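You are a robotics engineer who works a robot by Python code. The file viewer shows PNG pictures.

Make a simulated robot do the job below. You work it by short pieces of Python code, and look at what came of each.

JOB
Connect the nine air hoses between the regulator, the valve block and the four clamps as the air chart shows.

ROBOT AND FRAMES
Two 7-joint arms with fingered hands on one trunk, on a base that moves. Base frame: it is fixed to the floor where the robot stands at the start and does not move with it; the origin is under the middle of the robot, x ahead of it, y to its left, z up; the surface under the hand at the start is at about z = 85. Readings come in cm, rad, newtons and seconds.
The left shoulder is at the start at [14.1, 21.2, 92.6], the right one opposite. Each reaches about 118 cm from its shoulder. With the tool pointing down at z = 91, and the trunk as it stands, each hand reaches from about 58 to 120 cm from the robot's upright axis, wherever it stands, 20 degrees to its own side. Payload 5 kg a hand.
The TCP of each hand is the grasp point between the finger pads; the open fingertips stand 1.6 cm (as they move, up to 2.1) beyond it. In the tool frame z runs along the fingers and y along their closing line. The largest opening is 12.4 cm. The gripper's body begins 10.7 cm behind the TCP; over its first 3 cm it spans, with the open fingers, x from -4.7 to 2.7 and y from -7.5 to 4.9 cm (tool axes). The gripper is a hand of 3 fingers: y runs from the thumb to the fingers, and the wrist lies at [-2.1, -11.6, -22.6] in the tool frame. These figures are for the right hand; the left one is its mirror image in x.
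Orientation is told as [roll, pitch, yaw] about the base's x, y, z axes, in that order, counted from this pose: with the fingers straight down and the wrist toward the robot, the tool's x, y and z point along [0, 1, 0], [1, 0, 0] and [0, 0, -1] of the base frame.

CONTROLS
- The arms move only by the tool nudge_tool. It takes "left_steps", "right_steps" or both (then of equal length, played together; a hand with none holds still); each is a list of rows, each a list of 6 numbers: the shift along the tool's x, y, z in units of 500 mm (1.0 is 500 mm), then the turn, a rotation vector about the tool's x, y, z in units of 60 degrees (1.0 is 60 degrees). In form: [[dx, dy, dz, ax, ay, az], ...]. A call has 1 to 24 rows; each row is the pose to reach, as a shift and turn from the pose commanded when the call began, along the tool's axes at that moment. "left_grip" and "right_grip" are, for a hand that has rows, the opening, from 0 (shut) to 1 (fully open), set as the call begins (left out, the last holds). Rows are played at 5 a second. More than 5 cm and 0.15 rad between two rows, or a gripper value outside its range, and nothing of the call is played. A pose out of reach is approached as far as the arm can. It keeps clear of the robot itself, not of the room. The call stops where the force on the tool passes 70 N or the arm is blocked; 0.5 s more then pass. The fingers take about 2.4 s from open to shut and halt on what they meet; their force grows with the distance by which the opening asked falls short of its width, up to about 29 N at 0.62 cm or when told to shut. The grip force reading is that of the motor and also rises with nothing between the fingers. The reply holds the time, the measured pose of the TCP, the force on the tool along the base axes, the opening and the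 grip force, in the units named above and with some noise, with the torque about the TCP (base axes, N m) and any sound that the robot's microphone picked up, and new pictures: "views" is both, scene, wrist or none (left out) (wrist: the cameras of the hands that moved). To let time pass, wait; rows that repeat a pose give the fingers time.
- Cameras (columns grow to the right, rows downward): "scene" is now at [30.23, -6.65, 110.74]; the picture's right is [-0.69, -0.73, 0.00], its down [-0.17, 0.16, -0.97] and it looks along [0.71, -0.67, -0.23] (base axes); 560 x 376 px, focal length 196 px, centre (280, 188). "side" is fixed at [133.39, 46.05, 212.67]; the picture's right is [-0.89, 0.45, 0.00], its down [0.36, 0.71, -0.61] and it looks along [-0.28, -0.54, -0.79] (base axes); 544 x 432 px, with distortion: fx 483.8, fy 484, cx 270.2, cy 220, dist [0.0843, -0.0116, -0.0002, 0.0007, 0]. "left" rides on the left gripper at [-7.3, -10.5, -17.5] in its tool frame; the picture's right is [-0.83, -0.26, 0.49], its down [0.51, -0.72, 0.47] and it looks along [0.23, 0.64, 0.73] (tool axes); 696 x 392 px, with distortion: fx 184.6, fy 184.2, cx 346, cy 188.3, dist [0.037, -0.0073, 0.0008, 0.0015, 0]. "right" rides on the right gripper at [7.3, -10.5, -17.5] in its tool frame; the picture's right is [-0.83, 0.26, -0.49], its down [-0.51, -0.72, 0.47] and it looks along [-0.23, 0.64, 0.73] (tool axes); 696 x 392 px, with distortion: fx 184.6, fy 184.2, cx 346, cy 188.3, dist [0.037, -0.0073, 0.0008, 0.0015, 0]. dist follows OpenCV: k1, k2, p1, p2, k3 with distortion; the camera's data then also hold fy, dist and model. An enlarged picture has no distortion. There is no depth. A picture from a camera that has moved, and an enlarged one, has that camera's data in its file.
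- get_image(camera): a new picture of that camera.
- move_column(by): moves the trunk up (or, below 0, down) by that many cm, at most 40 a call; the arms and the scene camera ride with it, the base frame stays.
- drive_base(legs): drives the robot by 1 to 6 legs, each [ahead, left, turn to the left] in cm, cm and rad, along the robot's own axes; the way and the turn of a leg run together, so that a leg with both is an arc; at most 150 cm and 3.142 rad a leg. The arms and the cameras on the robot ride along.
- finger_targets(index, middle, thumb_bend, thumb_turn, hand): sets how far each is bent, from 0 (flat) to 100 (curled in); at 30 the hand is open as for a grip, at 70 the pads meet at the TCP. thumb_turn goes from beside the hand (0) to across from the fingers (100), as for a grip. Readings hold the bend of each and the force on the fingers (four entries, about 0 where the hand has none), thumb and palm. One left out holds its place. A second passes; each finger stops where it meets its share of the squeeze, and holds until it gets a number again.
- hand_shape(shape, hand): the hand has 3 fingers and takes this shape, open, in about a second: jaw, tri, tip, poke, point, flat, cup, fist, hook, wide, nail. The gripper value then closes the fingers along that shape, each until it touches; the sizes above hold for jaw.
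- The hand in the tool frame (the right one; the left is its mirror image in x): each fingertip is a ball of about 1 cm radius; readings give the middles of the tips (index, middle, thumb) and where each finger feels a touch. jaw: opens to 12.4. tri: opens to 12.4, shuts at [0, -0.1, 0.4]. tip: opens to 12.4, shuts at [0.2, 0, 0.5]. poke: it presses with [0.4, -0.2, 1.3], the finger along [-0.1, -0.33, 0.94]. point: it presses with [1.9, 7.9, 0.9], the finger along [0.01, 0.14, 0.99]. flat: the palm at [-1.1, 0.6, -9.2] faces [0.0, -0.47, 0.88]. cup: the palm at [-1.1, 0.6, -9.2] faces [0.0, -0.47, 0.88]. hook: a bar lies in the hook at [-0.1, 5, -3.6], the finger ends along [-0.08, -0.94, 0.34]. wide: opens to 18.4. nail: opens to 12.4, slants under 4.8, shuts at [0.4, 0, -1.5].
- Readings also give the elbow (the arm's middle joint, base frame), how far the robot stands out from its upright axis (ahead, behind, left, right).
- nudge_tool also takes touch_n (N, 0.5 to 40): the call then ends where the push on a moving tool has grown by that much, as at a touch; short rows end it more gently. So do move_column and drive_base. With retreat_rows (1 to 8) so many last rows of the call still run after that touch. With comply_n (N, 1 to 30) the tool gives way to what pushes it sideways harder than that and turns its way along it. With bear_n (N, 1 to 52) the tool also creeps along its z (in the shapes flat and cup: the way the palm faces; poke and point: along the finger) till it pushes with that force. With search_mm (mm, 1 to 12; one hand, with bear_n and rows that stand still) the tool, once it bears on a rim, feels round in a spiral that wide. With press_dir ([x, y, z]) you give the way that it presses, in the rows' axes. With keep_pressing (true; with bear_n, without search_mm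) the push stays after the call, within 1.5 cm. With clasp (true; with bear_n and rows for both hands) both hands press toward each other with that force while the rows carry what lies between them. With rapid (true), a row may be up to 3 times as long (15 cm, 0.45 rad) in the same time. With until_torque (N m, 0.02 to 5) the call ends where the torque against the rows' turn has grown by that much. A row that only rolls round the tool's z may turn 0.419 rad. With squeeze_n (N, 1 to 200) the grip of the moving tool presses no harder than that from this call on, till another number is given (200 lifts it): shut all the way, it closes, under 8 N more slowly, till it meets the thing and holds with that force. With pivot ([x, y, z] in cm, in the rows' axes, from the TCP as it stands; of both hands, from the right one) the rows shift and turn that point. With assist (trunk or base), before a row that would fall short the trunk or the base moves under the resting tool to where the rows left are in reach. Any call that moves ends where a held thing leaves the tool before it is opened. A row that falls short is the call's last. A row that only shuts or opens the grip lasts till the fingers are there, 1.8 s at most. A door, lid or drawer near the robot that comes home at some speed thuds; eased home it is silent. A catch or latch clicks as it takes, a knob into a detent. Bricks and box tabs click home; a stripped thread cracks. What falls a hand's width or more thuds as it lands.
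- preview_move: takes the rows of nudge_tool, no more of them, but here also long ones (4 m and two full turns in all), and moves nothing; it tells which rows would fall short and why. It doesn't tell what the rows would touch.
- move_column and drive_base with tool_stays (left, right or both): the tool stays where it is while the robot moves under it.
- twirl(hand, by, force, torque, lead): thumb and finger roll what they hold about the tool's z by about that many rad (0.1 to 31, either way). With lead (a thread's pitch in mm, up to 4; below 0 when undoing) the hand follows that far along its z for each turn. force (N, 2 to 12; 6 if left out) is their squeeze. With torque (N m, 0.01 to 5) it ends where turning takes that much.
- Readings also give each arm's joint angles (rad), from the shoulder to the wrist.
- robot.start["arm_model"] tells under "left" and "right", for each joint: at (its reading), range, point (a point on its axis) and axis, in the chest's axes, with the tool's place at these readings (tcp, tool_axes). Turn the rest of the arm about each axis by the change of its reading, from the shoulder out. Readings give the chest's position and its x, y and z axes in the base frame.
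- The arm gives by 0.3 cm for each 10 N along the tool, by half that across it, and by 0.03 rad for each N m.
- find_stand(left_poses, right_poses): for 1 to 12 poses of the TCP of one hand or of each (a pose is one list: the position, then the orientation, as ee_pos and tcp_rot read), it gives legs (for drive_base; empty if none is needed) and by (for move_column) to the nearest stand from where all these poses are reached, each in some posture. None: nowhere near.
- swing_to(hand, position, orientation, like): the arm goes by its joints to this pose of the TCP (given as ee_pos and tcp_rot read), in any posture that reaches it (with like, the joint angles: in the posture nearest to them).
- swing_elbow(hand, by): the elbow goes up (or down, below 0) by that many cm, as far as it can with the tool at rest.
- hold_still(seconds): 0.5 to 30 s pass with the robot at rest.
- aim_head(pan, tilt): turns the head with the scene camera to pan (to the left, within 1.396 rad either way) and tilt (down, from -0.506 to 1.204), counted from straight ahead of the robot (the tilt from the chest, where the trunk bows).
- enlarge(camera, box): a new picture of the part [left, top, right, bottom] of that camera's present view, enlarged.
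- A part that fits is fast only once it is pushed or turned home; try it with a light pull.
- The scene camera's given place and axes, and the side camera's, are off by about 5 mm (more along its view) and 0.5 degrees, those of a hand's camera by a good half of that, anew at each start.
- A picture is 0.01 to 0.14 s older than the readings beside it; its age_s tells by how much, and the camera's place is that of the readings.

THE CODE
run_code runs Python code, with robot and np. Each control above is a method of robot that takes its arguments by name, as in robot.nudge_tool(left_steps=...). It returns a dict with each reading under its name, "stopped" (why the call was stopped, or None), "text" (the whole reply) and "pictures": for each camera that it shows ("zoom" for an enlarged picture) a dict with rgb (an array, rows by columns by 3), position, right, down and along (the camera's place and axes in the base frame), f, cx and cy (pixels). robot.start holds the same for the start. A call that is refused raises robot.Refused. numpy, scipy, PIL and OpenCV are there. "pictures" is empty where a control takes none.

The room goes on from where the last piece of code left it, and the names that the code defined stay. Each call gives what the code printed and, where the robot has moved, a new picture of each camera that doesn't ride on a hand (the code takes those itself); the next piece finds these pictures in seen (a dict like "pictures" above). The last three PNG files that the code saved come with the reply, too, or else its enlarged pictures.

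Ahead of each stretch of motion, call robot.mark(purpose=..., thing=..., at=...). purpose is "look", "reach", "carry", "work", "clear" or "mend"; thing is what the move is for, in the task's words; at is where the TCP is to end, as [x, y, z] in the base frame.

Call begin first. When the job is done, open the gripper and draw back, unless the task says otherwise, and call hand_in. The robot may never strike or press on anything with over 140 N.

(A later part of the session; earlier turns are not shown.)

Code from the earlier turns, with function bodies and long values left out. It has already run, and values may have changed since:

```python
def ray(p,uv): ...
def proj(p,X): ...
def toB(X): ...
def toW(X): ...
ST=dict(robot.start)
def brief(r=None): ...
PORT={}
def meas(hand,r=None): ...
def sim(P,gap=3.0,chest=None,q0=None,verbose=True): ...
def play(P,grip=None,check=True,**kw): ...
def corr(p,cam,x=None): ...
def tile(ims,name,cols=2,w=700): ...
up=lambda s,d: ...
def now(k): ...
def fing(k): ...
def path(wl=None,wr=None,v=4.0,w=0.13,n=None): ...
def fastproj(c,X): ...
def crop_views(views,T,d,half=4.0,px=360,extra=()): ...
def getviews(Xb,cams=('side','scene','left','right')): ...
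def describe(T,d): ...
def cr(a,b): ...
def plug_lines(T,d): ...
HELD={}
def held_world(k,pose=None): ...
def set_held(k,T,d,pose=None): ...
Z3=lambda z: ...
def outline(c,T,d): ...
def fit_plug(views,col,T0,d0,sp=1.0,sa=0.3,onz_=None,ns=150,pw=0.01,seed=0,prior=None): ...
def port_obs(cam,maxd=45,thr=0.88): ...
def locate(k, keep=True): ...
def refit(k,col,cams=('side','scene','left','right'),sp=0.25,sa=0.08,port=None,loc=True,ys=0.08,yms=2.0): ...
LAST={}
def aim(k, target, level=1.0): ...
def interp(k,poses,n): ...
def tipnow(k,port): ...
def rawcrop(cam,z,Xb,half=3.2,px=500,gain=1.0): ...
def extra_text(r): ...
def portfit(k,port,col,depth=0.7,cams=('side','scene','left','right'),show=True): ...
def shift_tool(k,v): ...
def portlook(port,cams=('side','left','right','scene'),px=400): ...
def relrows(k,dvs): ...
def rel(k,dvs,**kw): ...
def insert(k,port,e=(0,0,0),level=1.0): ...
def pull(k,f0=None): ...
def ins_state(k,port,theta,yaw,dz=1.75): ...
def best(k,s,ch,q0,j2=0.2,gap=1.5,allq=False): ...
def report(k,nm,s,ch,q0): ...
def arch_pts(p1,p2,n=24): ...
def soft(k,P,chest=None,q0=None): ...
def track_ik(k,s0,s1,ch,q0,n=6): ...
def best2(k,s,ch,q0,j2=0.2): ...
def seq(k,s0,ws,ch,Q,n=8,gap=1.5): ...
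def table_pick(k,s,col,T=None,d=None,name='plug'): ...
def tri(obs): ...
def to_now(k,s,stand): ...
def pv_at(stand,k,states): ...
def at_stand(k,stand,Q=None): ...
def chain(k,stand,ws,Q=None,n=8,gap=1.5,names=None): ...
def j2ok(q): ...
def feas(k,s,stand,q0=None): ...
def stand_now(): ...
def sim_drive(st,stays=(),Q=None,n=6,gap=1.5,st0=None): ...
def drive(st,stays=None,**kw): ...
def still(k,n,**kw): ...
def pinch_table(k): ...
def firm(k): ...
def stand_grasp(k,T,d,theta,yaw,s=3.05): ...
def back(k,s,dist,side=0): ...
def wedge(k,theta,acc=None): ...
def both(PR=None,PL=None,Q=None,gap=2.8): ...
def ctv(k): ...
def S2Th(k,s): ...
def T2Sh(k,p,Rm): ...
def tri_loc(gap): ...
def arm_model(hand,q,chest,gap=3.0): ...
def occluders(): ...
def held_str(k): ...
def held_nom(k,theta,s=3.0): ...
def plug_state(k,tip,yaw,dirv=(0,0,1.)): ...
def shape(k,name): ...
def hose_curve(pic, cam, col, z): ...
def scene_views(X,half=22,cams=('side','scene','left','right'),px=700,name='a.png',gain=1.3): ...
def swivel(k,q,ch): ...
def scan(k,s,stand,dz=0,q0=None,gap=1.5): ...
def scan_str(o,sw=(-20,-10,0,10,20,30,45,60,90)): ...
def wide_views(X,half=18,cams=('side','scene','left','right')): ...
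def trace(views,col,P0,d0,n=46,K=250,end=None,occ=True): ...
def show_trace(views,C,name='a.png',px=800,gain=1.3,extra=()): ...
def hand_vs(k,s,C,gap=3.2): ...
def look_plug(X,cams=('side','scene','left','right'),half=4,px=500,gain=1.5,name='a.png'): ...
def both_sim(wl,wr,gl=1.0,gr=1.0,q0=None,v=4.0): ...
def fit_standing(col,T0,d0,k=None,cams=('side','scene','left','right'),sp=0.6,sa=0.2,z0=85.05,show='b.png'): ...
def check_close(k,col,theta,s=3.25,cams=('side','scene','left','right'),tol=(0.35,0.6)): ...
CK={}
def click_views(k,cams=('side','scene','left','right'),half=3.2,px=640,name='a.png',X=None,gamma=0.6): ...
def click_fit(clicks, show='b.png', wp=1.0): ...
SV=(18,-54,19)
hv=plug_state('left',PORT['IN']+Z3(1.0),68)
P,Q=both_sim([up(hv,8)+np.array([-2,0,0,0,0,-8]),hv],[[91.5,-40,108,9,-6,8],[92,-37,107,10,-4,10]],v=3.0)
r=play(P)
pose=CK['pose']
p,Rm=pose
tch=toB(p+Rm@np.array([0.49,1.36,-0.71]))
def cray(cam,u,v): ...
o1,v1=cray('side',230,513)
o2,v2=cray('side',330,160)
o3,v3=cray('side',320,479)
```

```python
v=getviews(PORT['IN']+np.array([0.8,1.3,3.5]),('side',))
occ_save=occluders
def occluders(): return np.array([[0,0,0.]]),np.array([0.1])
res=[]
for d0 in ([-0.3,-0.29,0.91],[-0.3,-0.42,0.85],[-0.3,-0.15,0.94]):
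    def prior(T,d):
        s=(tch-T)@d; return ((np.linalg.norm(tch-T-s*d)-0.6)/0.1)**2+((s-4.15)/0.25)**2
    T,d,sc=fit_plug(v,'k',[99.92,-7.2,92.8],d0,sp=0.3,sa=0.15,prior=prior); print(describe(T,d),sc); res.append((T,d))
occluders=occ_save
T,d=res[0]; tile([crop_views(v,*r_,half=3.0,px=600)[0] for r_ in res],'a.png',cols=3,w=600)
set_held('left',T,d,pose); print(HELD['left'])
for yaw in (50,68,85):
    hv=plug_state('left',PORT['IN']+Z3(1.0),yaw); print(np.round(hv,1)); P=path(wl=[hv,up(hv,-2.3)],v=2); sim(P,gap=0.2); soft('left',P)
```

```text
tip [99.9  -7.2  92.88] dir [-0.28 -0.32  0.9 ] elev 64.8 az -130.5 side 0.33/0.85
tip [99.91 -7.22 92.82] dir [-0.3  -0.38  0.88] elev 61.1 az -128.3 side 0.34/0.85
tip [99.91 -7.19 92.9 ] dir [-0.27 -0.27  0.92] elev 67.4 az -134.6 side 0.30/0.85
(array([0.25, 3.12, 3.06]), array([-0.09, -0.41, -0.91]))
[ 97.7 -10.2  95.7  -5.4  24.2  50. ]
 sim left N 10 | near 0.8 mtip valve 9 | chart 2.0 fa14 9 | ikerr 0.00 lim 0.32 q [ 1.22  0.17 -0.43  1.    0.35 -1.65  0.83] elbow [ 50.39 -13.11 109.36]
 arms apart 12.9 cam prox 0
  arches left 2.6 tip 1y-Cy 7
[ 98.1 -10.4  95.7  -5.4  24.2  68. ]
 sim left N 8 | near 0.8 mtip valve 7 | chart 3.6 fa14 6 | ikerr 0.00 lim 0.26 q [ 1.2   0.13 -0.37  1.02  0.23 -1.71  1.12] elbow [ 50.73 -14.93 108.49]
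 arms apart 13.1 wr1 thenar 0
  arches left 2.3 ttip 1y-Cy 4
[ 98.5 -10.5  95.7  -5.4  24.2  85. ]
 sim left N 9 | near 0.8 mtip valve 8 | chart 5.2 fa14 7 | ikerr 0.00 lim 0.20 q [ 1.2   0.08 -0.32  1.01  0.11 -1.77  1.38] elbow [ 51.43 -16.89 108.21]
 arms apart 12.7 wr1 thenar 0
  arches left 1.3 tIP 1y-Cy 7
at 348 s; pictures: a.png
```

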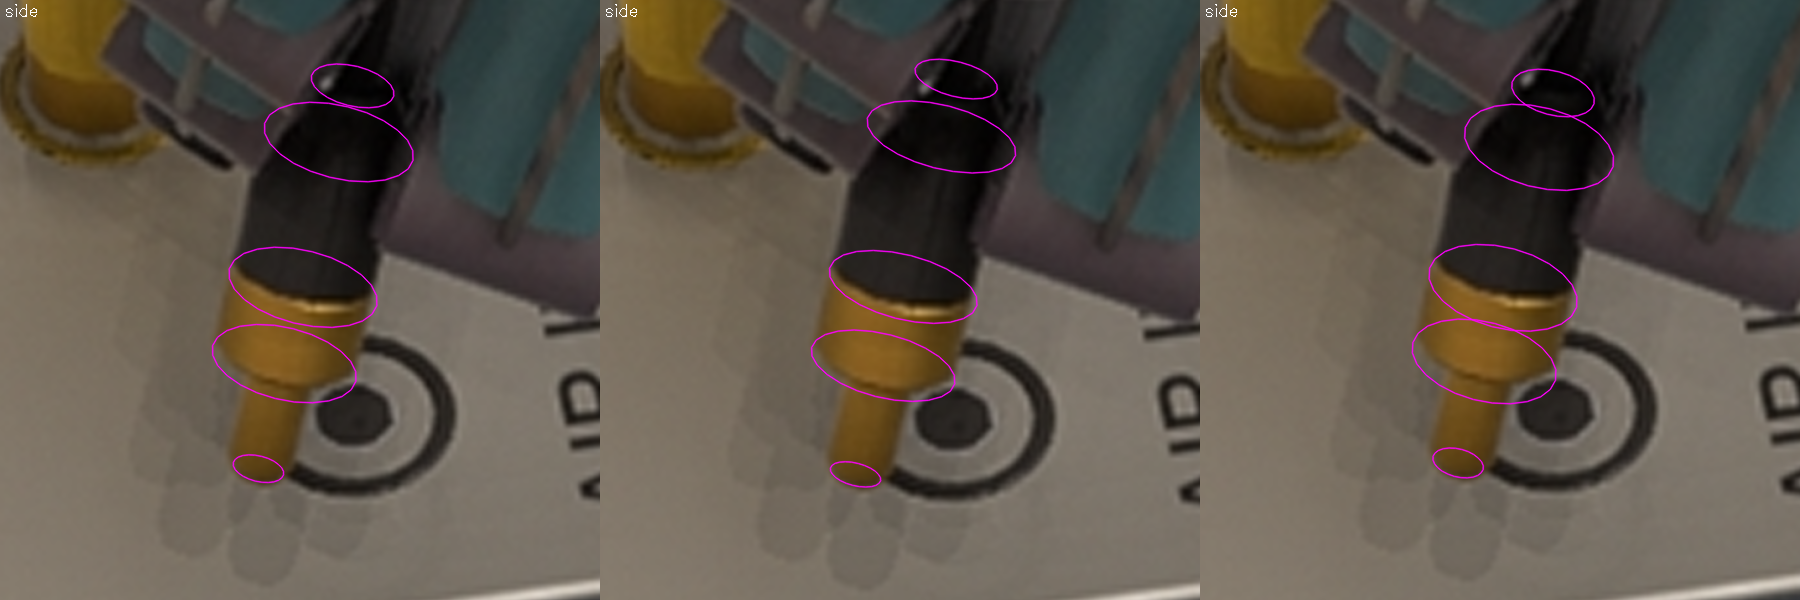

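```python
robot.mark(purpose='mend',thing='black hose, plug slipped between the fingers',at=ST['right_ee_pos'])
r=still('right',1,right_grip=0.0,squeeze_n=11); fing('right'); print(ST['right_finger forces'],ST['right_fingertips'])
d=np.array([-0.29,-0.41,0.865]); d/=np.linalg.norm(d); set_held('left',np.array([99.91,-7.2,92.9]),d,pose)
hv=plug_state('left',PORT['IN']+Z3(1.0)-np.array([0.12,-0.18,0.02]),80); print(np.round(hv,1)); P=path(wl=[hv],v=1.5,w=0.09); sim(P,gap=0.2); soft('left',P)
robot.mark(purpose='mend',thing='black hose, plug slipped between the fingers',at=P['left'][-1][0].tolist())
r=play(P); print(extra_text(r)); brief(); fing('left'); print(ST['left_finger forces'],ST['left_fingertips'])
click_views('left',X=PORT['IN']+Z3(2.2))
```

```text
right S [ 91.91 -37.08 106.98  10.37  -4.07   9.84] gap 0.17 grip 8.2 tips [1.2, 0.93, 0.51] [0.0, -1.17, 0.29] ff 8.9 7.7 touch [[0.84, 0.65, 0.45], [-0.63, 0.54, 0.59], [0.07, -0.46, 0.43]] F [-0.27, 0.1, -0.45]
[8.9, 10.1, 0.0, 0.0, 7.7, 0.1] [[1.2, 0.93, 0.51], [-1.32, 0.8, 0.47], [0.0, -1.17, 0.29]]
[ 98.2 -10.   95.8  -6.2  29.7  80. ]
 sim left N 8 | near 2.5 ttip plug1y 0 | chart 3.2 fa14 7 | ikerr 0.00 lim 0.22 q [ 1.23  0.1  -0.28  1.    0.21 -1.79  1.28] elbow [ 51.75 -15.54 109.57]
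 arms apart 12.7 wr1 thenar 0
  arches left 2.2 ttip 1y-Cy 5

t 350.6 stopped None base [0.9, -56.91, 0.036] chest [2.87, -56.75, 134.59] bow 15.3
  left tcpB [ 98.12 -10.04  96.37] F [0.3, -0.2, 0.0] gap 0.0 grip 28.1 elbowB [ 50.68 -11.41 111.28] q [ 1.27  0.2  -0.5   1.    0.43 -1.76  1.4 ]
  right tcpB [ 91.71 -37.17 107.34] F [-0.6, 0.6, 0.9] gap 0.11 grip 7.7 elbowB [ 60.54 -72.07  98.64] q [ 0.91  0.25 -0.4   1.92  0.22 -1.72  0.7 ]
left S [ 98.17 -10.02  95.87  -6.07  29.39  79.97] gap 0.0 grip 28.1 tips [-1.26, 0.19, 0.41] [-0.16, -0.16, 0.12] ff 0.0 0.0 touch [None, [0.53, 1.31, -0.68], None] F [0.3, -0.2, 0.0]
[0.0, 3.2, 0.0, 0.0, 0.0, 0.0] [[-1.26, 0.19, 0.41], [1.41, -0.35, 0.23], [-0.16, -0.16, 0.12]]
left ports ['By', 'Ay', 'Ab', '4y', '4b', '3y', '3b', '2b', '1b', 'OUT'] shift [ 0.03  0.11 -0.13] | vs cmd [ 0.07 -0.09 -0.03]
right ports ['Db', 'Cb', '4y', '4b', '3y', '3b', '2y', '2b', '1b'] shift [-0.03  0.03 -0.1 ] | vs cmd [-0.19  0.14  0.05]
['side', 'scene', 'left', 'right']
at 351 s; pictures: scene, side, a.png
```

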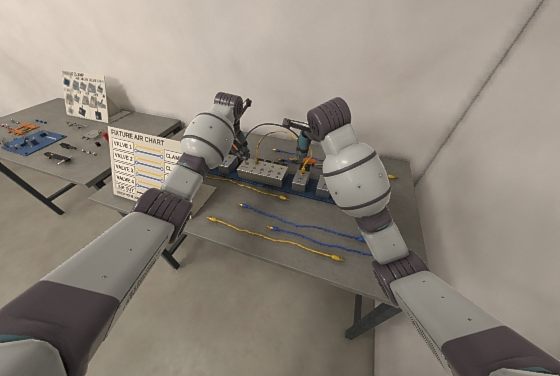

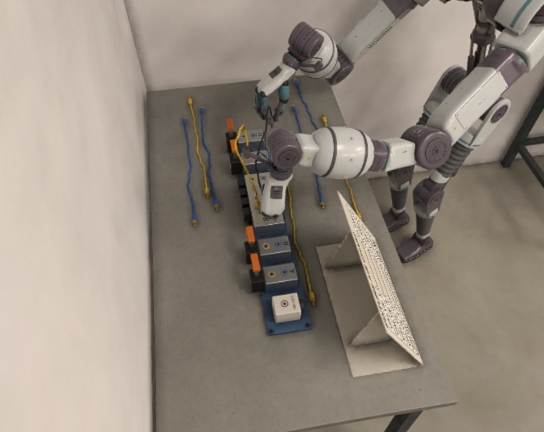

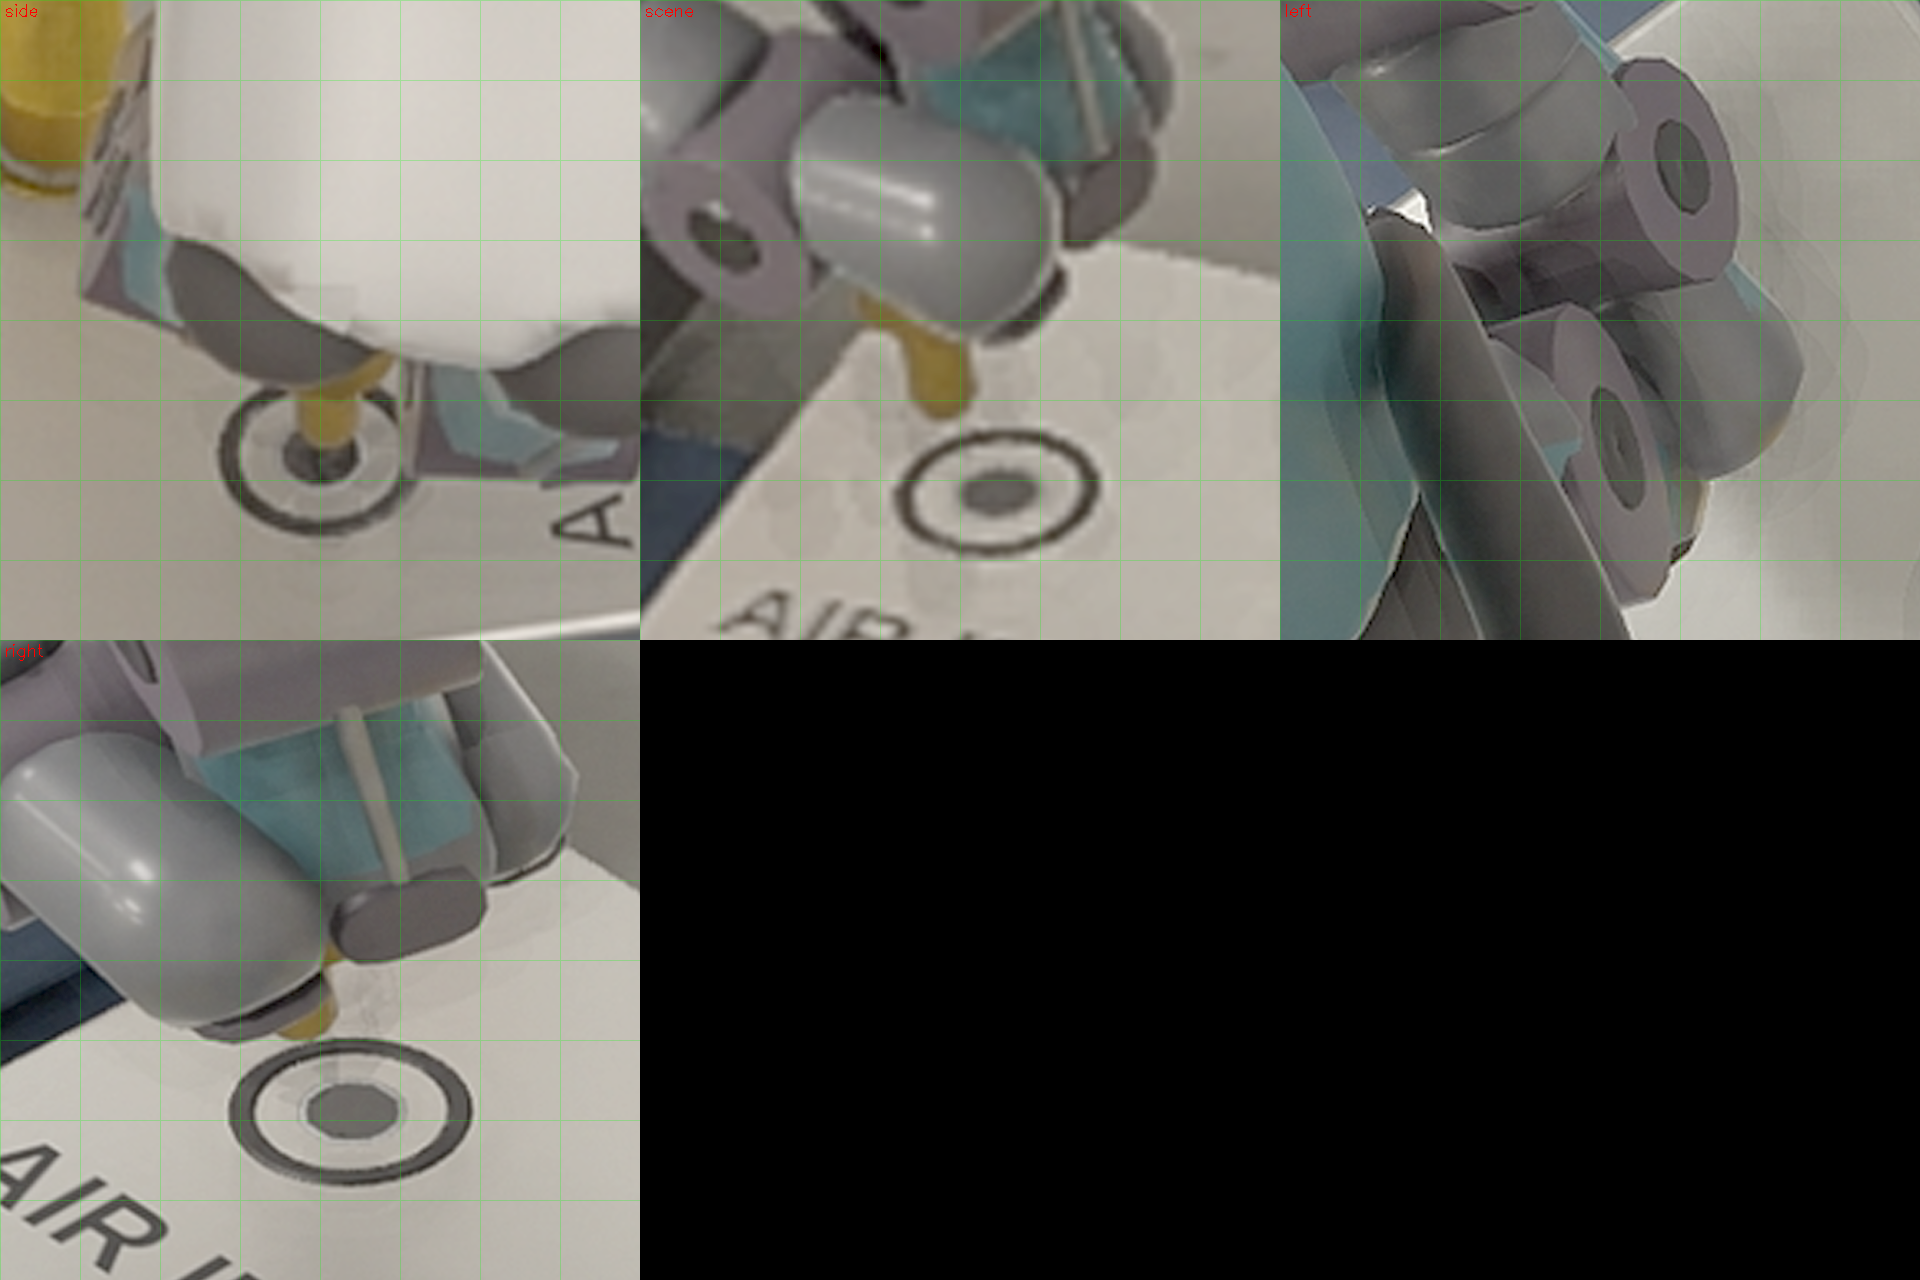

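```python
def pin_vs_port(port,obs):
    # obs: cam, pin ball (u,v), port centre (u,v) or None; crop pixels
    A=np.zeros((3,3)); b=np.zeros(3); rays=[]
    for cam,pin,pc in obs:
        z,uv,sc,px=CK[cam]; c=corr(z,cam); q=np.array(pin,float)
        if pc is not None:
            pp=(proj(c,toW(PORT[port]))[0]-uv)*sc+px/2; print('  ',cam,'port off',np.round(np.array(pc)-pp)); q=q-(np.array(pc)-pp)
        o,vv=cray(cam,*q); Pm=np.eye(3)-np.outer(vv,vv); A+=Pm; b+=Pm@o; rays.append((o,vv))
    X=np.linalg.solve(A,b); print('ball - port',X-PORT[port],'miss',[round(float(np.linalg.norm(np.cross(X-o,vv))),2) for o,vv in rays]); return X
X=pin_vs_port('IN',[('side',(327,420),(320,456)),('scene',(303,388),(358,493)),('right',(300,365),(352,471))])
print(held_world('left',CK['pose']))
# vertical direction in each crop
for cam in('side','scene','right'):
    z,uv,sc,px=CK[cam]; c=corr(z,cam); print(cam,[np.round((proj(c,toW(X+Z3(h_)))[0]-uv)*sc+px/2) for h_ in(0,0.95,2,4.2)])
print(ST['right_bend'],ST['left_bend'])
```

```text
side port off [-1.  1.]
   scene port off [11. -1.]
   right port off [-1. -1.]
ball - port [0.02 0.46 1.2 ] miss [0.02, 0.01, 0.01]
(array([98.56, -8.91, 92.09]), array([ 0.  , -0.01,  1.  ]))
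side [array([327., 418.]), array([326., 359.]), array([325., 294.]), array([324., 155.])]
scene [array([292., 390.]), array([280., 314.]), array([266., 229.]), array([237.,  47.])]
right [array([299., 366.]), array([284., 299.]), array([267., 221.]), array([228.,  47.])]
[69.0, 70.0, 69.0, 100.0] [71.0, 73.0, 74.0, 100.0]
at 351 s; pictures: none, as the robot has not moved
```

```python
robot.mark(purpose='mend',thing='right plug of the black hose, ease the squeeze',at=ST['right_ee_pos'])
r=still('right',1,right_grip=0.0,squeeze_n=8); fing('right'); print(ST['right_finger forces'],ST['right_fingertips'])
T=X-Z3(0.3); d=np.array([0.01,0,1.]); LAST['left']=(T,d,CK['pose']); set_held('left',T,d,CK['pose'])
def insert(k,port,e=(0,0,0),level=1.0,tn=5):
    T,d,pose=LAST[k]; h0=T[2]-PORT[port][2]; tg=PORT[port]+np.array(e,float); z0=ST[k+'_ee_pos'][2]
    n0=max(2,int(np.ceil((h0-0.35)/1.0))+1)
    a0=aim(k,tg+Z3(max(0.35,min(0.7,h0))),level); a1=aim(k,tg+Z3(0.25),level); a2=aim(k,tg+Z3(-1.1),level)
    robot.mark(purpose='work',thing='plug into port '+port,at=a2[0].tolist())
    r=play({k:interp(k,[a0,a1,a2],[n0,2,6])},touch_n=tn); fing(k)
    depth=PORT[port][2]-(T[2]+meas(k)[0][2]-z0); print('depth by the hand %.2f'%depth,extra_text(r)[:60]); return depth
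dep=insert('left','IN',tn=4); print(ST['left_finger forces'],ST['left_fingertips'])
look_plug(PORT['IN']+Z3(1.5),cams=('side','scene','right'),half=3,px=600);
```

```text
right S [ 91.99 -37.05 106.97  10.37  -4.01   9.78] gap 0.1 grip 5.3 tips [1.26, 0.9, 0.52] [0.01, -1.25, 0.34] ff 6.7 5.6 touch [[0.82, 0.63, 0.5], [-0.59, 0.49, 0.49], [0.0, -0.39, 0.4]] F [0.74, 0.36, -0.1]
[6.7, 7.8, 0.0, 0.0, 5.6, 0.0] [[1.26, 0.9, 0.52], [-1.32, 0.8, 0.47], [0.01, -1.25, 0.34]]
STOPPED stopped in row 10 (left hand): the force on the tool changed by as much as was asked; the commanded pose now lies on the row's line, as far along as the tool got
left S [ 98.07 -10.59  94.26  -6.93  29.68  79.51] gap 0.0 grip 28.1 tips [-1.26, 0.19, 0.41] [-0.16, -0.16, 0.12] ff 0.0 0.0 touch [None, [0.47, 1.46, -0.68], None] F [-0.2, 0.2, -0.9]
depth by the hand 0.73 stopped in row 10 (left hand): the force on the tool changed
[0.0, 2.8, 0.0, 0.1, 0.0, 0.1] [[-1.26, 0.19, 0.41], [1.41, -0.35, 0.23], [-0.16, -0.16, 0.12]]
at 354 s; pictures: scene, side, a.png
```

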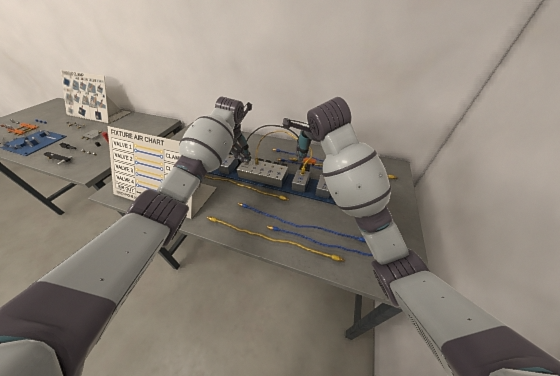

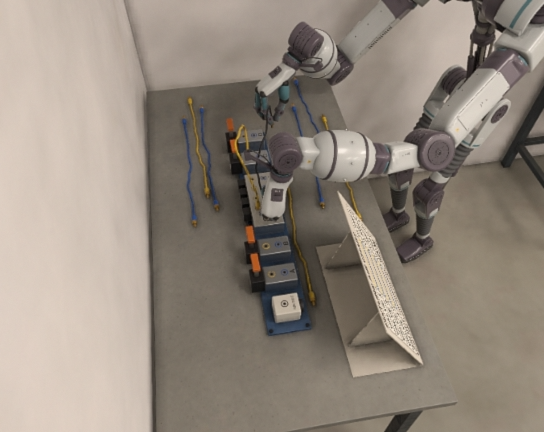

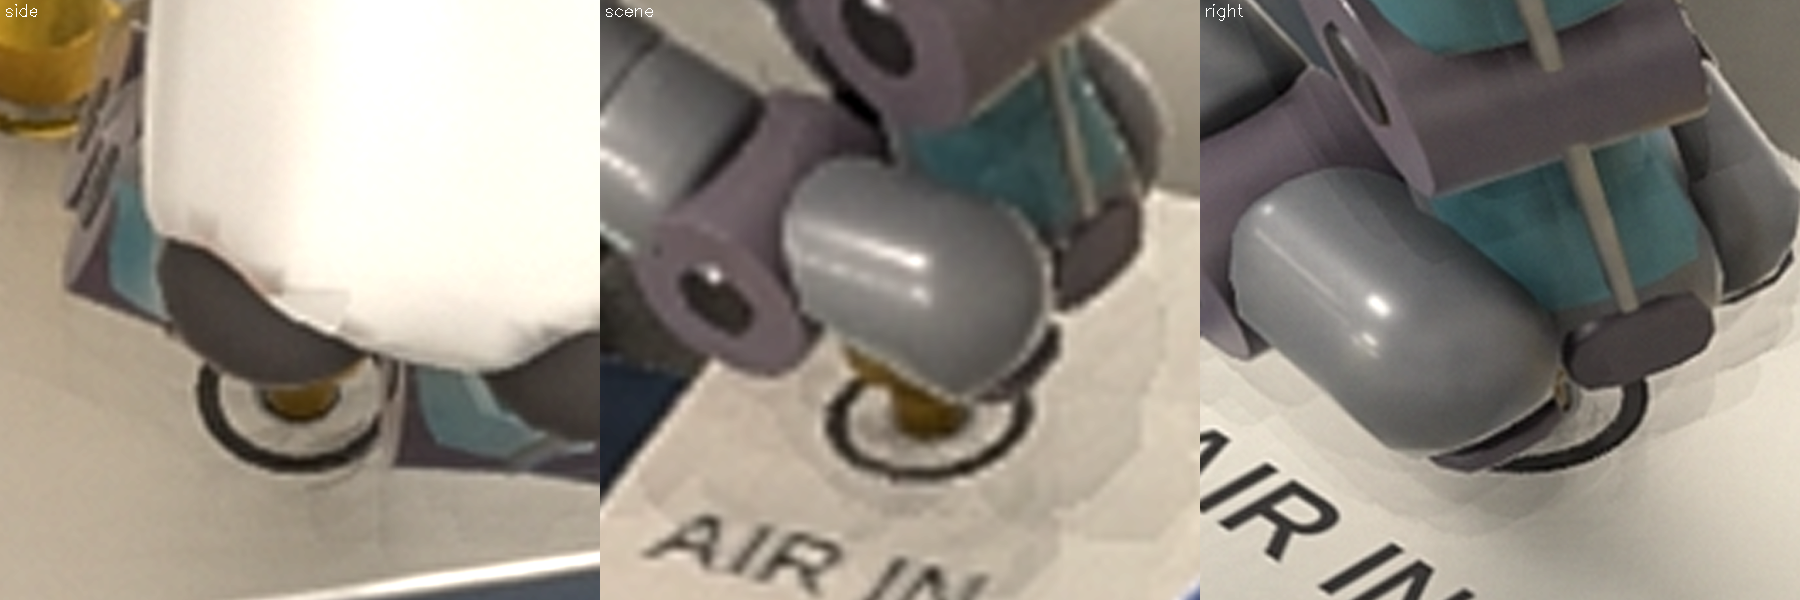

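```python
robot.mark(purpose='work',thing='plug into port AIR IN',at=(np.array(ST['left_ee_pos'])-Z3(0.65)).tolist())
z0=now('left')[2]
r=rel('left',[Z3(-z) for z in (0.4,0.8,1.2,1.5,1.8,1.8,1.3,0.8,0.8,0.8)]); fing('left'); print('sank %.2f'%(z0-now('left')[2]),ST['left_finger forces'],ST['left_fingertips'])
look_plug(PORT['IN']+Z3(1.5),cams=('side','scene','right'),half=3,px=600);
```

```text
left S [ 98.21 -10.52  93.14  -6.7   29.74  79.57] gap 0.0 grip 27.6 tips [-1.43, 0.22, 0.36] [-0.2, 0.0, 0.09] ff 5.1 0.1 touch [[-1.02, 1.23, -1.33], [0.52, 1.38, -0.95], None] F [0.13, -2.64, -6.61]
sank 1.12 [5.1, 3.6, 0.0, 0.0, 0.1, 0.1] [[-1.43, 0.22, 0.36], [1.34, -0.57, 0.04], [-0.2, 0.0, 0.09]]
at 356 s; pictures: scene, side, a.png
```

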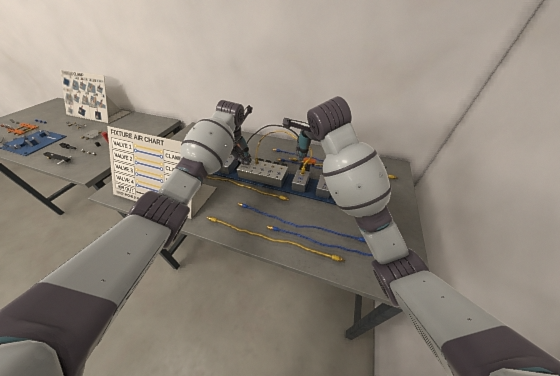

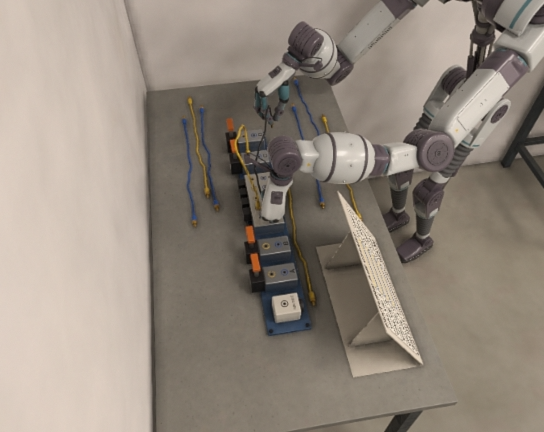

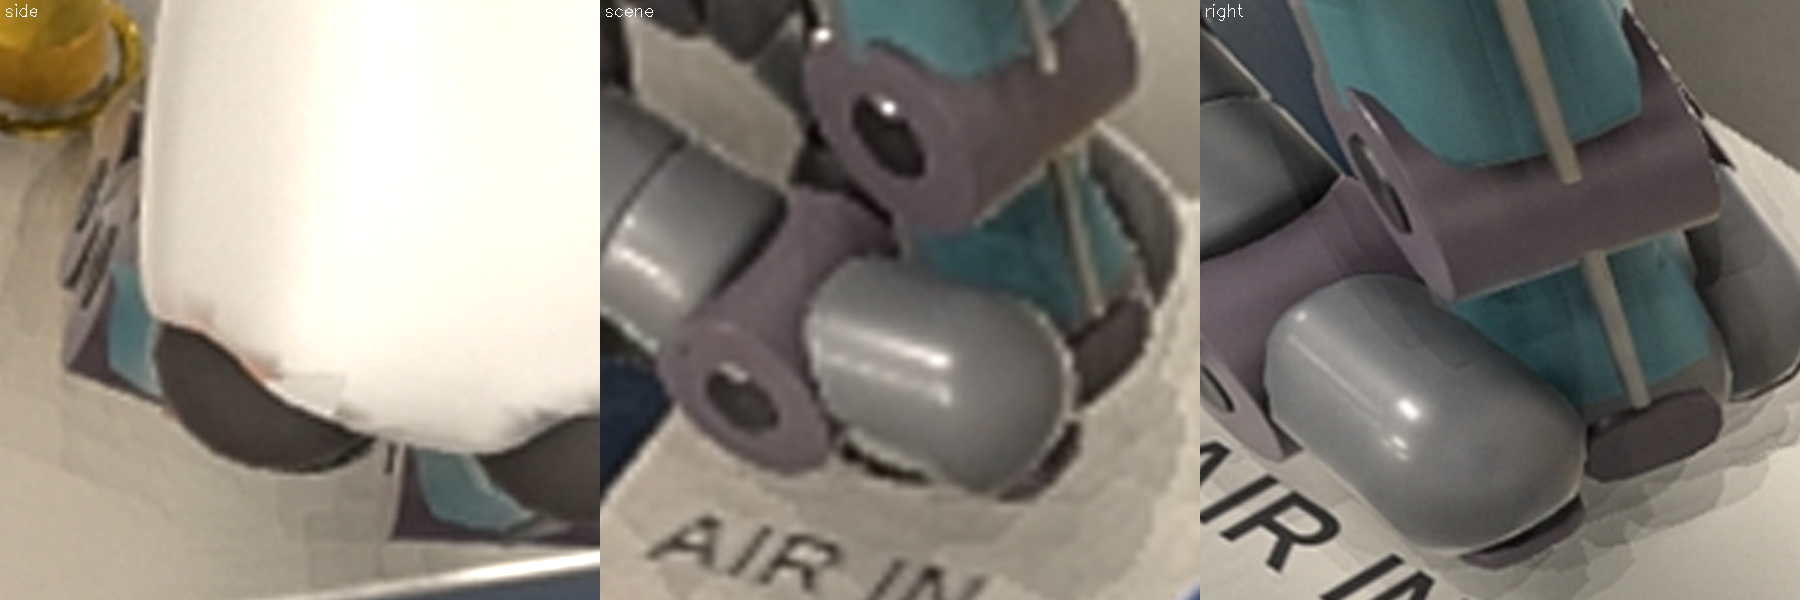

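```python
print(r['text'][:1500])
print([k for k in r.keys()])
look_plug(PORT['IN']+Z3(1.5),cams=('side','scene','left','right'),half=6,px=640,gain=1.3);
```

```text
time: 355.9
left_ee_pos: [90.75, -38.87, 93.64]
left_tcp_rot: [-0.117, 0.519, 1.091]
left_wrist_force: [0.2, -2.3, -6.5]
left_mean force: [0.13, -2.64, -6.61]
left_torque: [-0.07, 0.09, -0.03]
left_finger_gap: 0.0
left_grip_force: 27.6
left_shape: tri
left_bend: [71.0, 73.0, 74.0, 100.0]
left_finger forces: [5.1, 3.6, 0.0, 0.0, 0.1, 0.1]
left_fingertips: [[-1.43, 0.22, 0.36], [1.34, -0.57, 0.04], [-0.2, 0.0, 0.09]]
left_touch: [[-1.02, 1.23, -1.33], [0.52, 1.38, -0.95], -]
left_joint angles: [1.253, 0.227, -0.562, 0.998, 0.492, -1.702, 1.429]
left_elbow: [44.72, -24.88, 110.53]
right_ee_pos: [76.62, -62.37, 107.45]
right_tcp_rot: [0.181, -0.072, -0.127]
right_wrist_force: [-0.6, 0.0, 0.2]
right_mean force: [0.0, -0.22, 0.03]
right_torque: [-0.04, 0.02, 0.0]
right_finger_gap: 0.28
right_grip_force: 5.3
right_shape: tri
right_bend: [69.0, 70.0, 67.0, 100.0]
right_finger forces: [6.3, 7.4, 0.0, 0.1, 4.8, 0.0]
right_fingertips: [[1.26, 0.9, 0.52], [-1.32, 0.8, 0.47], [0.01, -1.25, 0.34]]
right_touch: [[0.85, 0.6, 0.57], [-0.58, 0.54, 0.51], [0.06, -0.48, 0.41]]
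right_joint angles: [0.916, 0.244, -0.403, 1.922, 0.223, -1.724, 0.698]
right_elbow: [36.98, -86.95, 98.6]
left joints allow a turn about the tool's z of: [2.269, -0.698]
trunk travel left (down, up): [-52.5, 3.9]
robot x, y, heading: [0.9, -56.91, 0.036]
stands out: [96.2, 26.0, 39.0, 39.5]
chest position: [2.88, -56.68, 134.65]
chest axes: [[0.9633, 0.0359, -0.266], [-0.0372, 0.9993, 0.0001], [0.2658, 0.0098, 0.964]]
hea
['stopped', 'text', 'time', 'left_ee_pos', 'left_tcp_rot', 'left_wrist_force', 'left_mean force', 'left_torque', 'left_finger_gap', 'left_grip_force', 'left_shape', 'left_bend', 'left_finger forces', 'left_fingertips', 'left_touch', 'left_joint angles', 'left_elbow', 'right_ee_pos', 'right_tcp_rot', 'right_wrist_force', 'right_mean force', 'right_torque', 'right_finger_gap', 'right_grip_force', 'right_shape', 'right_bend', 'right_finger forces', 'right_fingertips', 'right_touch', 'right_joint angles', 'right_elbow', "left joints allow a turn about the tool's z of", 'trunk travel left (down, up)', 'robot x, y, heading', 'stands out', 'chest position', 'chest axes', 'head pan, tilt', 'pictures']
at 356 s; pictures: a.png
```

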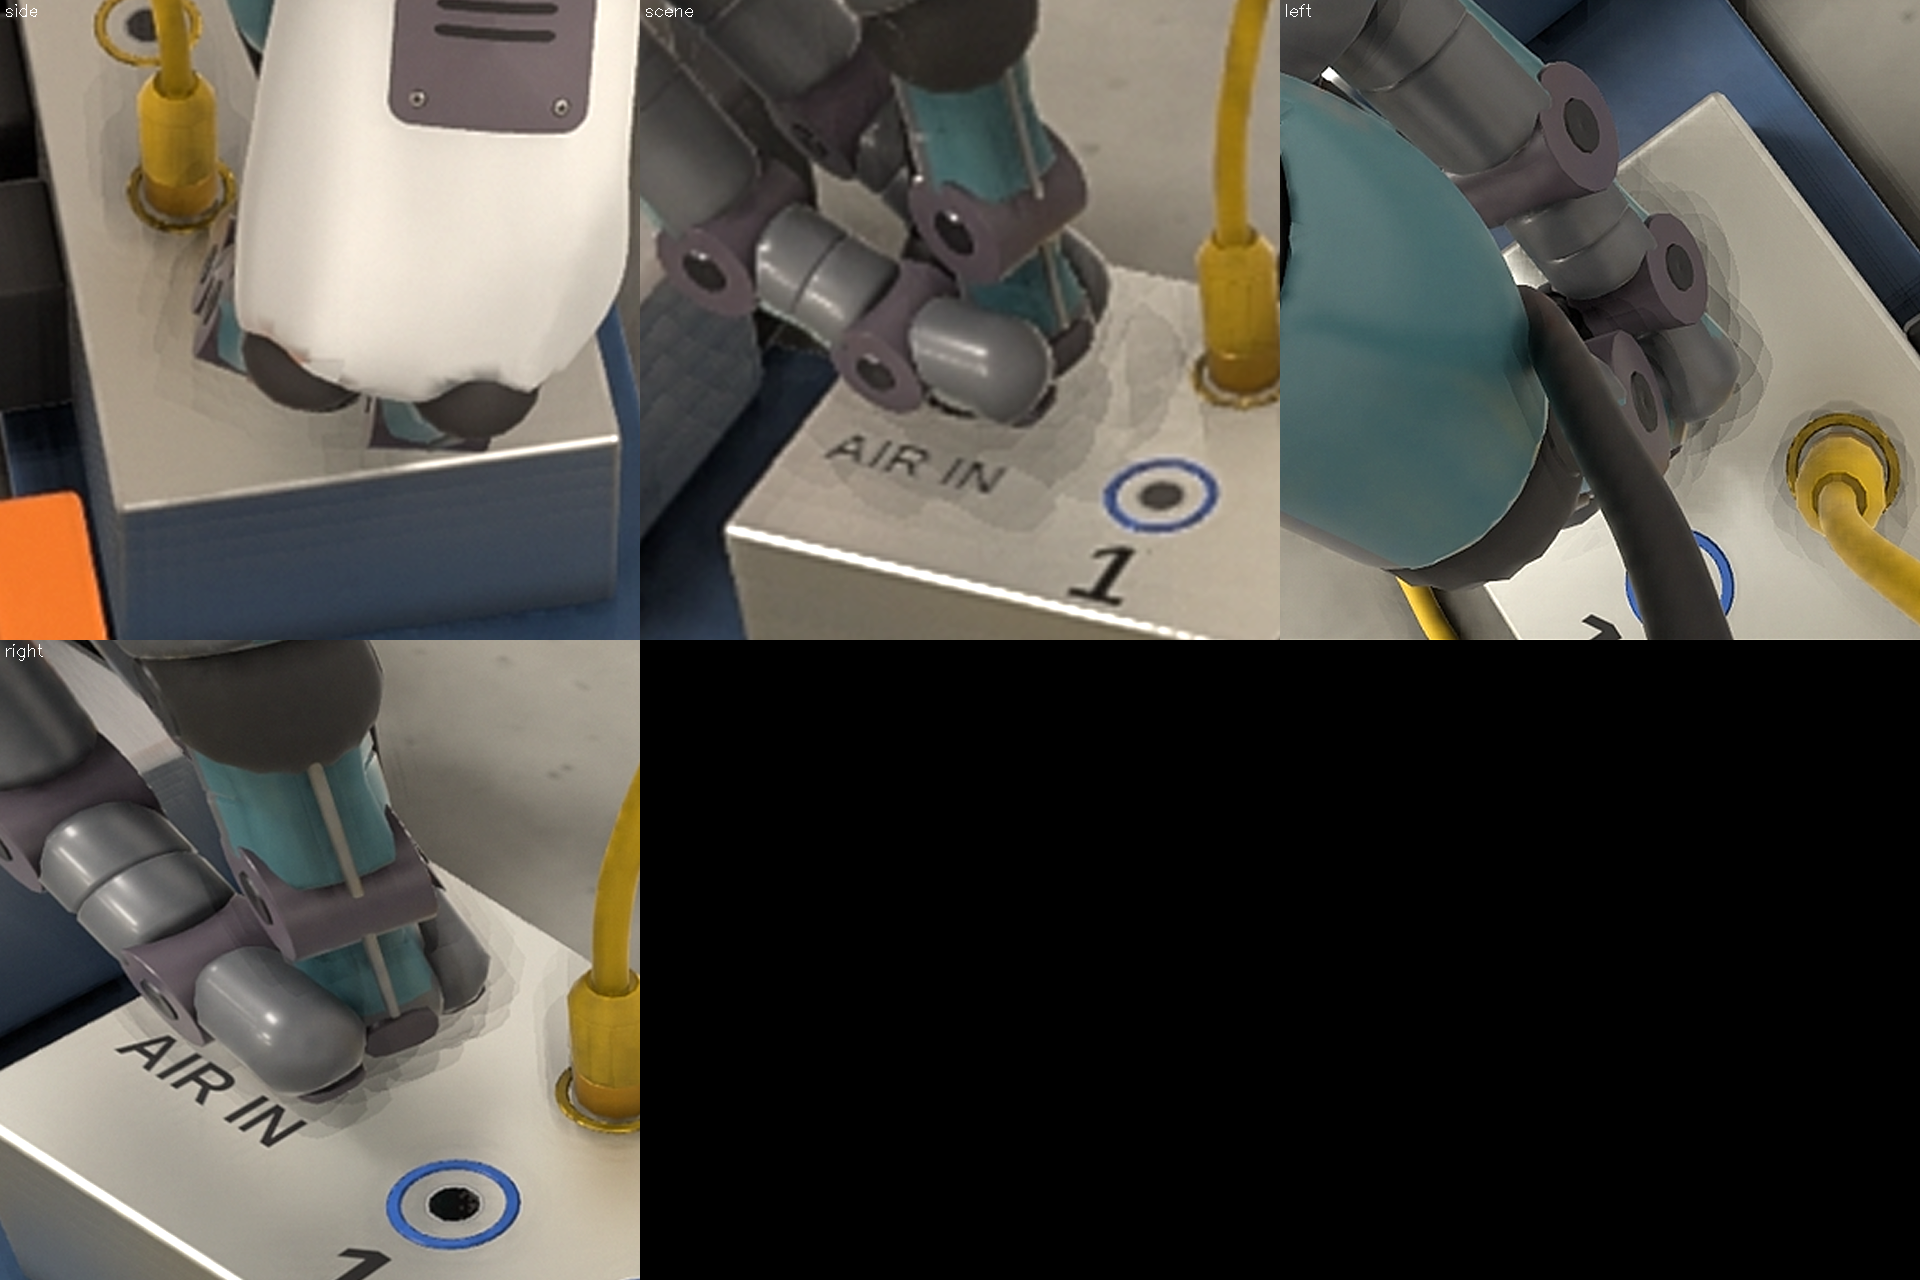

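```python
pose,dx=locate('left',keep=False)
v=getviews(PORT['IN']+Z3(2.5),('scene','left','right'))
for cam,z in v:
    if cam=='left': z['position']=z['position']+dx
    z['rgb']=(255*(np.asarray(z['rgb'])/255.)**0.55).astype(np.uint8)
ims=[rawcrop(c,z,PORT['IN']+Z3(2.0),half=2.8,px=560) for c,z in v]
for dep in (0.6,1.25): ims+=crop_views(v,PORT['IN']-Z3(dep),np.array([0,0,1.]),half=2.8,px=560)
tile(ims,'a.png',cols=3,w=560)
```

```text
left ports ['By', 'Ay', 'Ab', '4y', '4b', '3y'] shift [-0.02  0.13 -0.23] | vs cmd [ 0.03 -0.05 -0.06]
at 356 s; pictures: a.png
```

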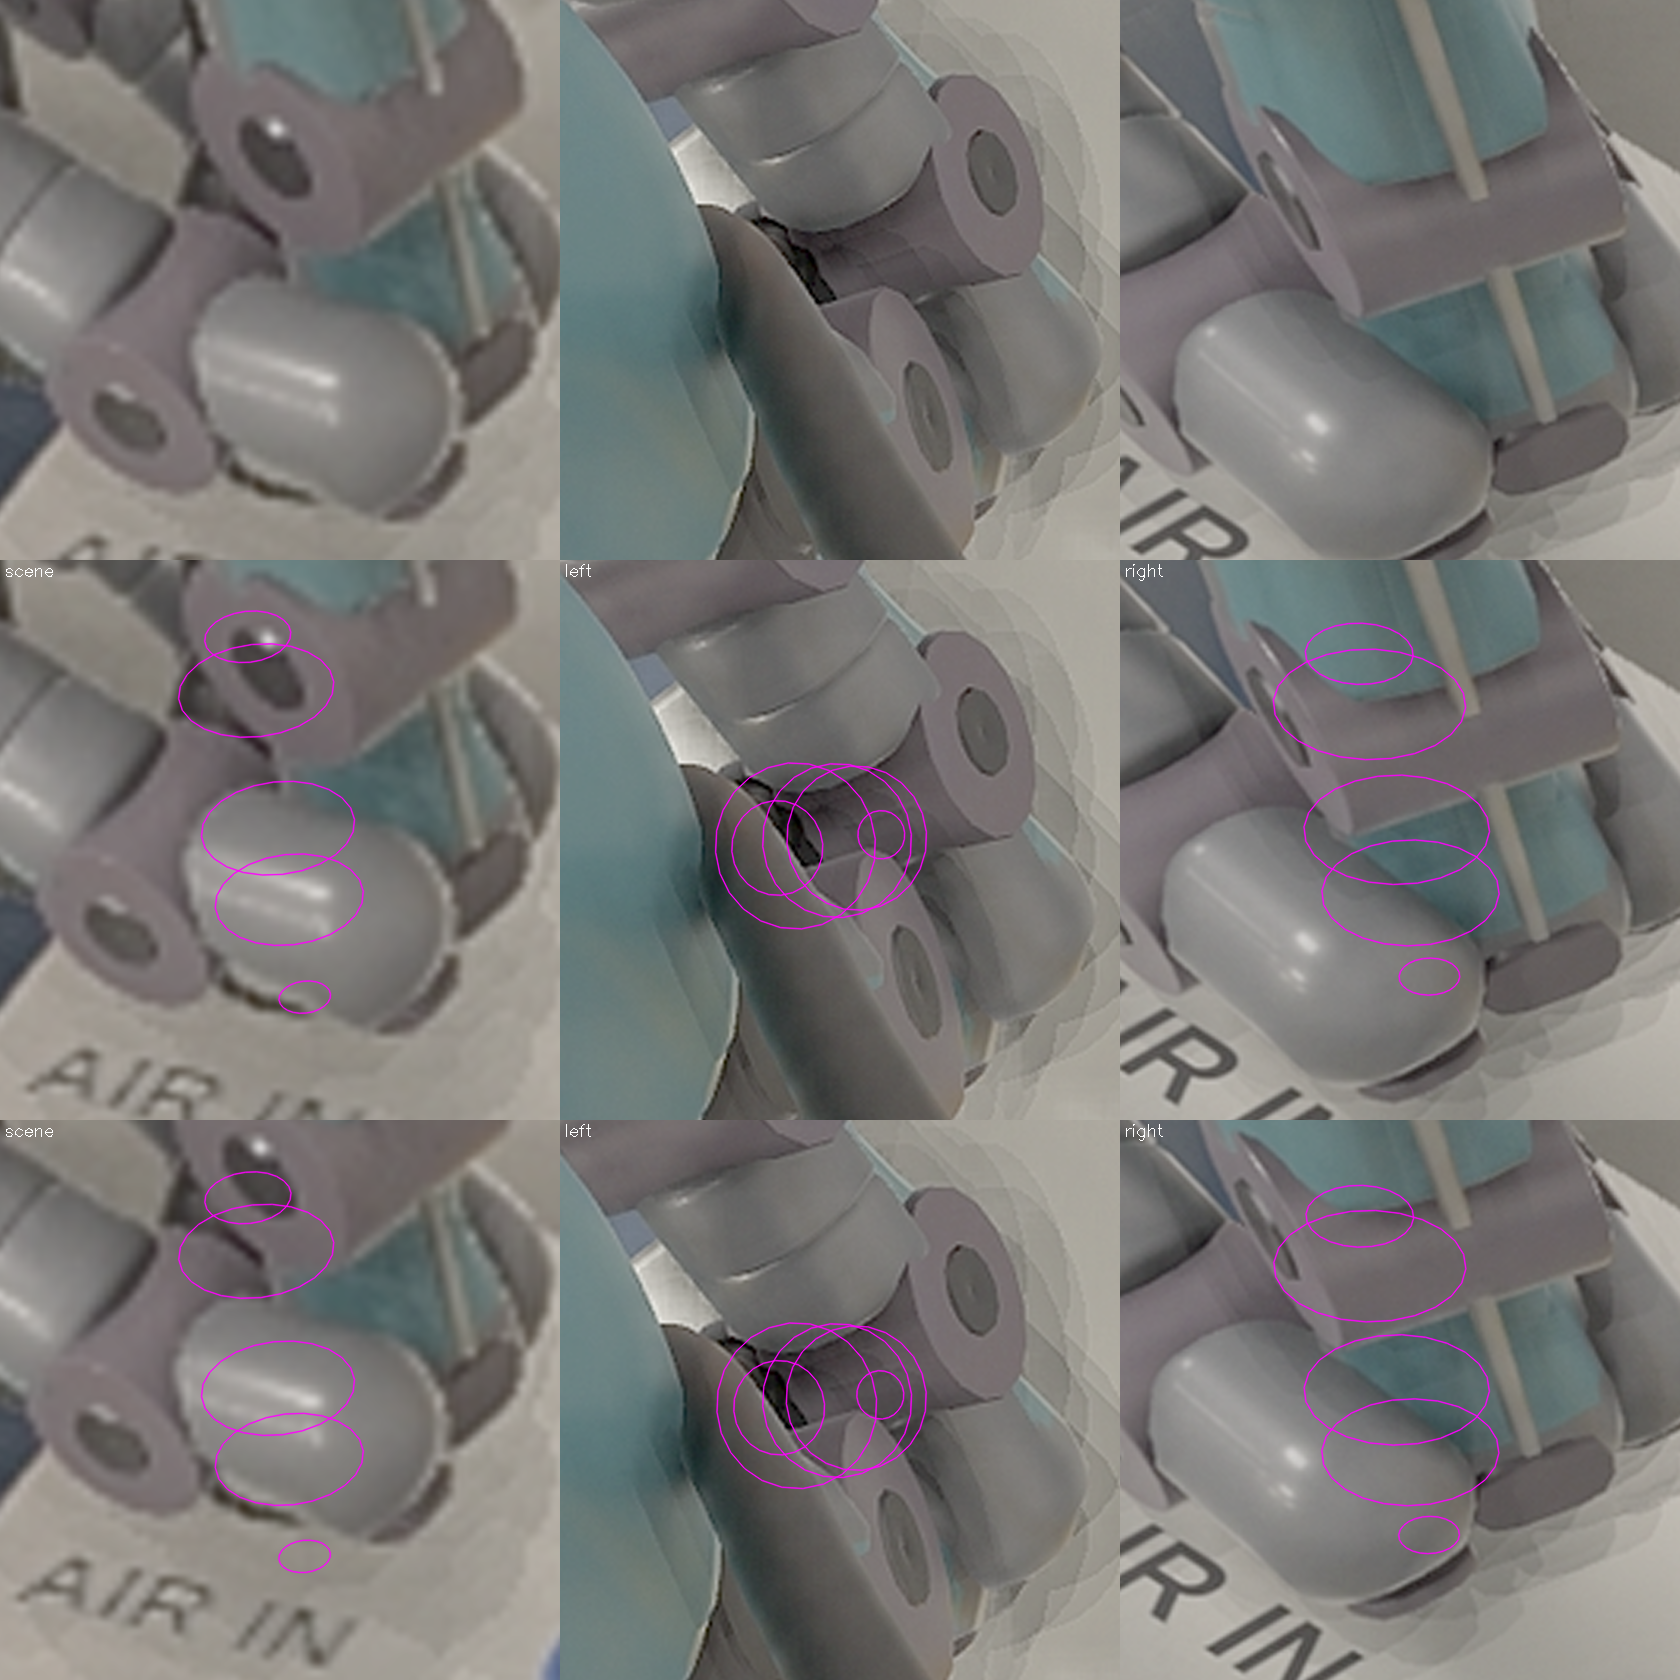

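```python
robot.mark(purpose='mend',thing='plug in AIR IN, only half-way in',at=(np.array(ST['left_ee_pos'])+Z3(2.4)).tolist())
z0=now('left')[2]
r=rel('left',[Z3(z) for z in (0.3,0.6,1.0,1.4,1.8,2.1,2.1)]); fing('left'); print('rose %.2f'%(now('left')[2]-z0),ST['left_finger forces'],ST['left_fingertips'])
look_plug(PORT['IN']+Z3(2),cams=('side','scene','right'),half=3.5,px=600);
```

```text
left S [ 98.09 -10.39  95.48  -6.93  29.56  79.57] gap 0.0 grip 21.2 tips [-1.24, 0.39, 0.51] [-0.2, 0.0, 0.09] ff 0.0 0.0 touch None F [-0.2, -0.4, -4.0]
rose 2.34 [0.0, 0.1, 0.0, 0.0, 0.0, 0.0] [[-1.24, 0.39, 0.51], [1.27, -0.38, 0.16], [-0.2, 0.0, 0.09]]
at 358 s; pictures: scene, side, a.png
```

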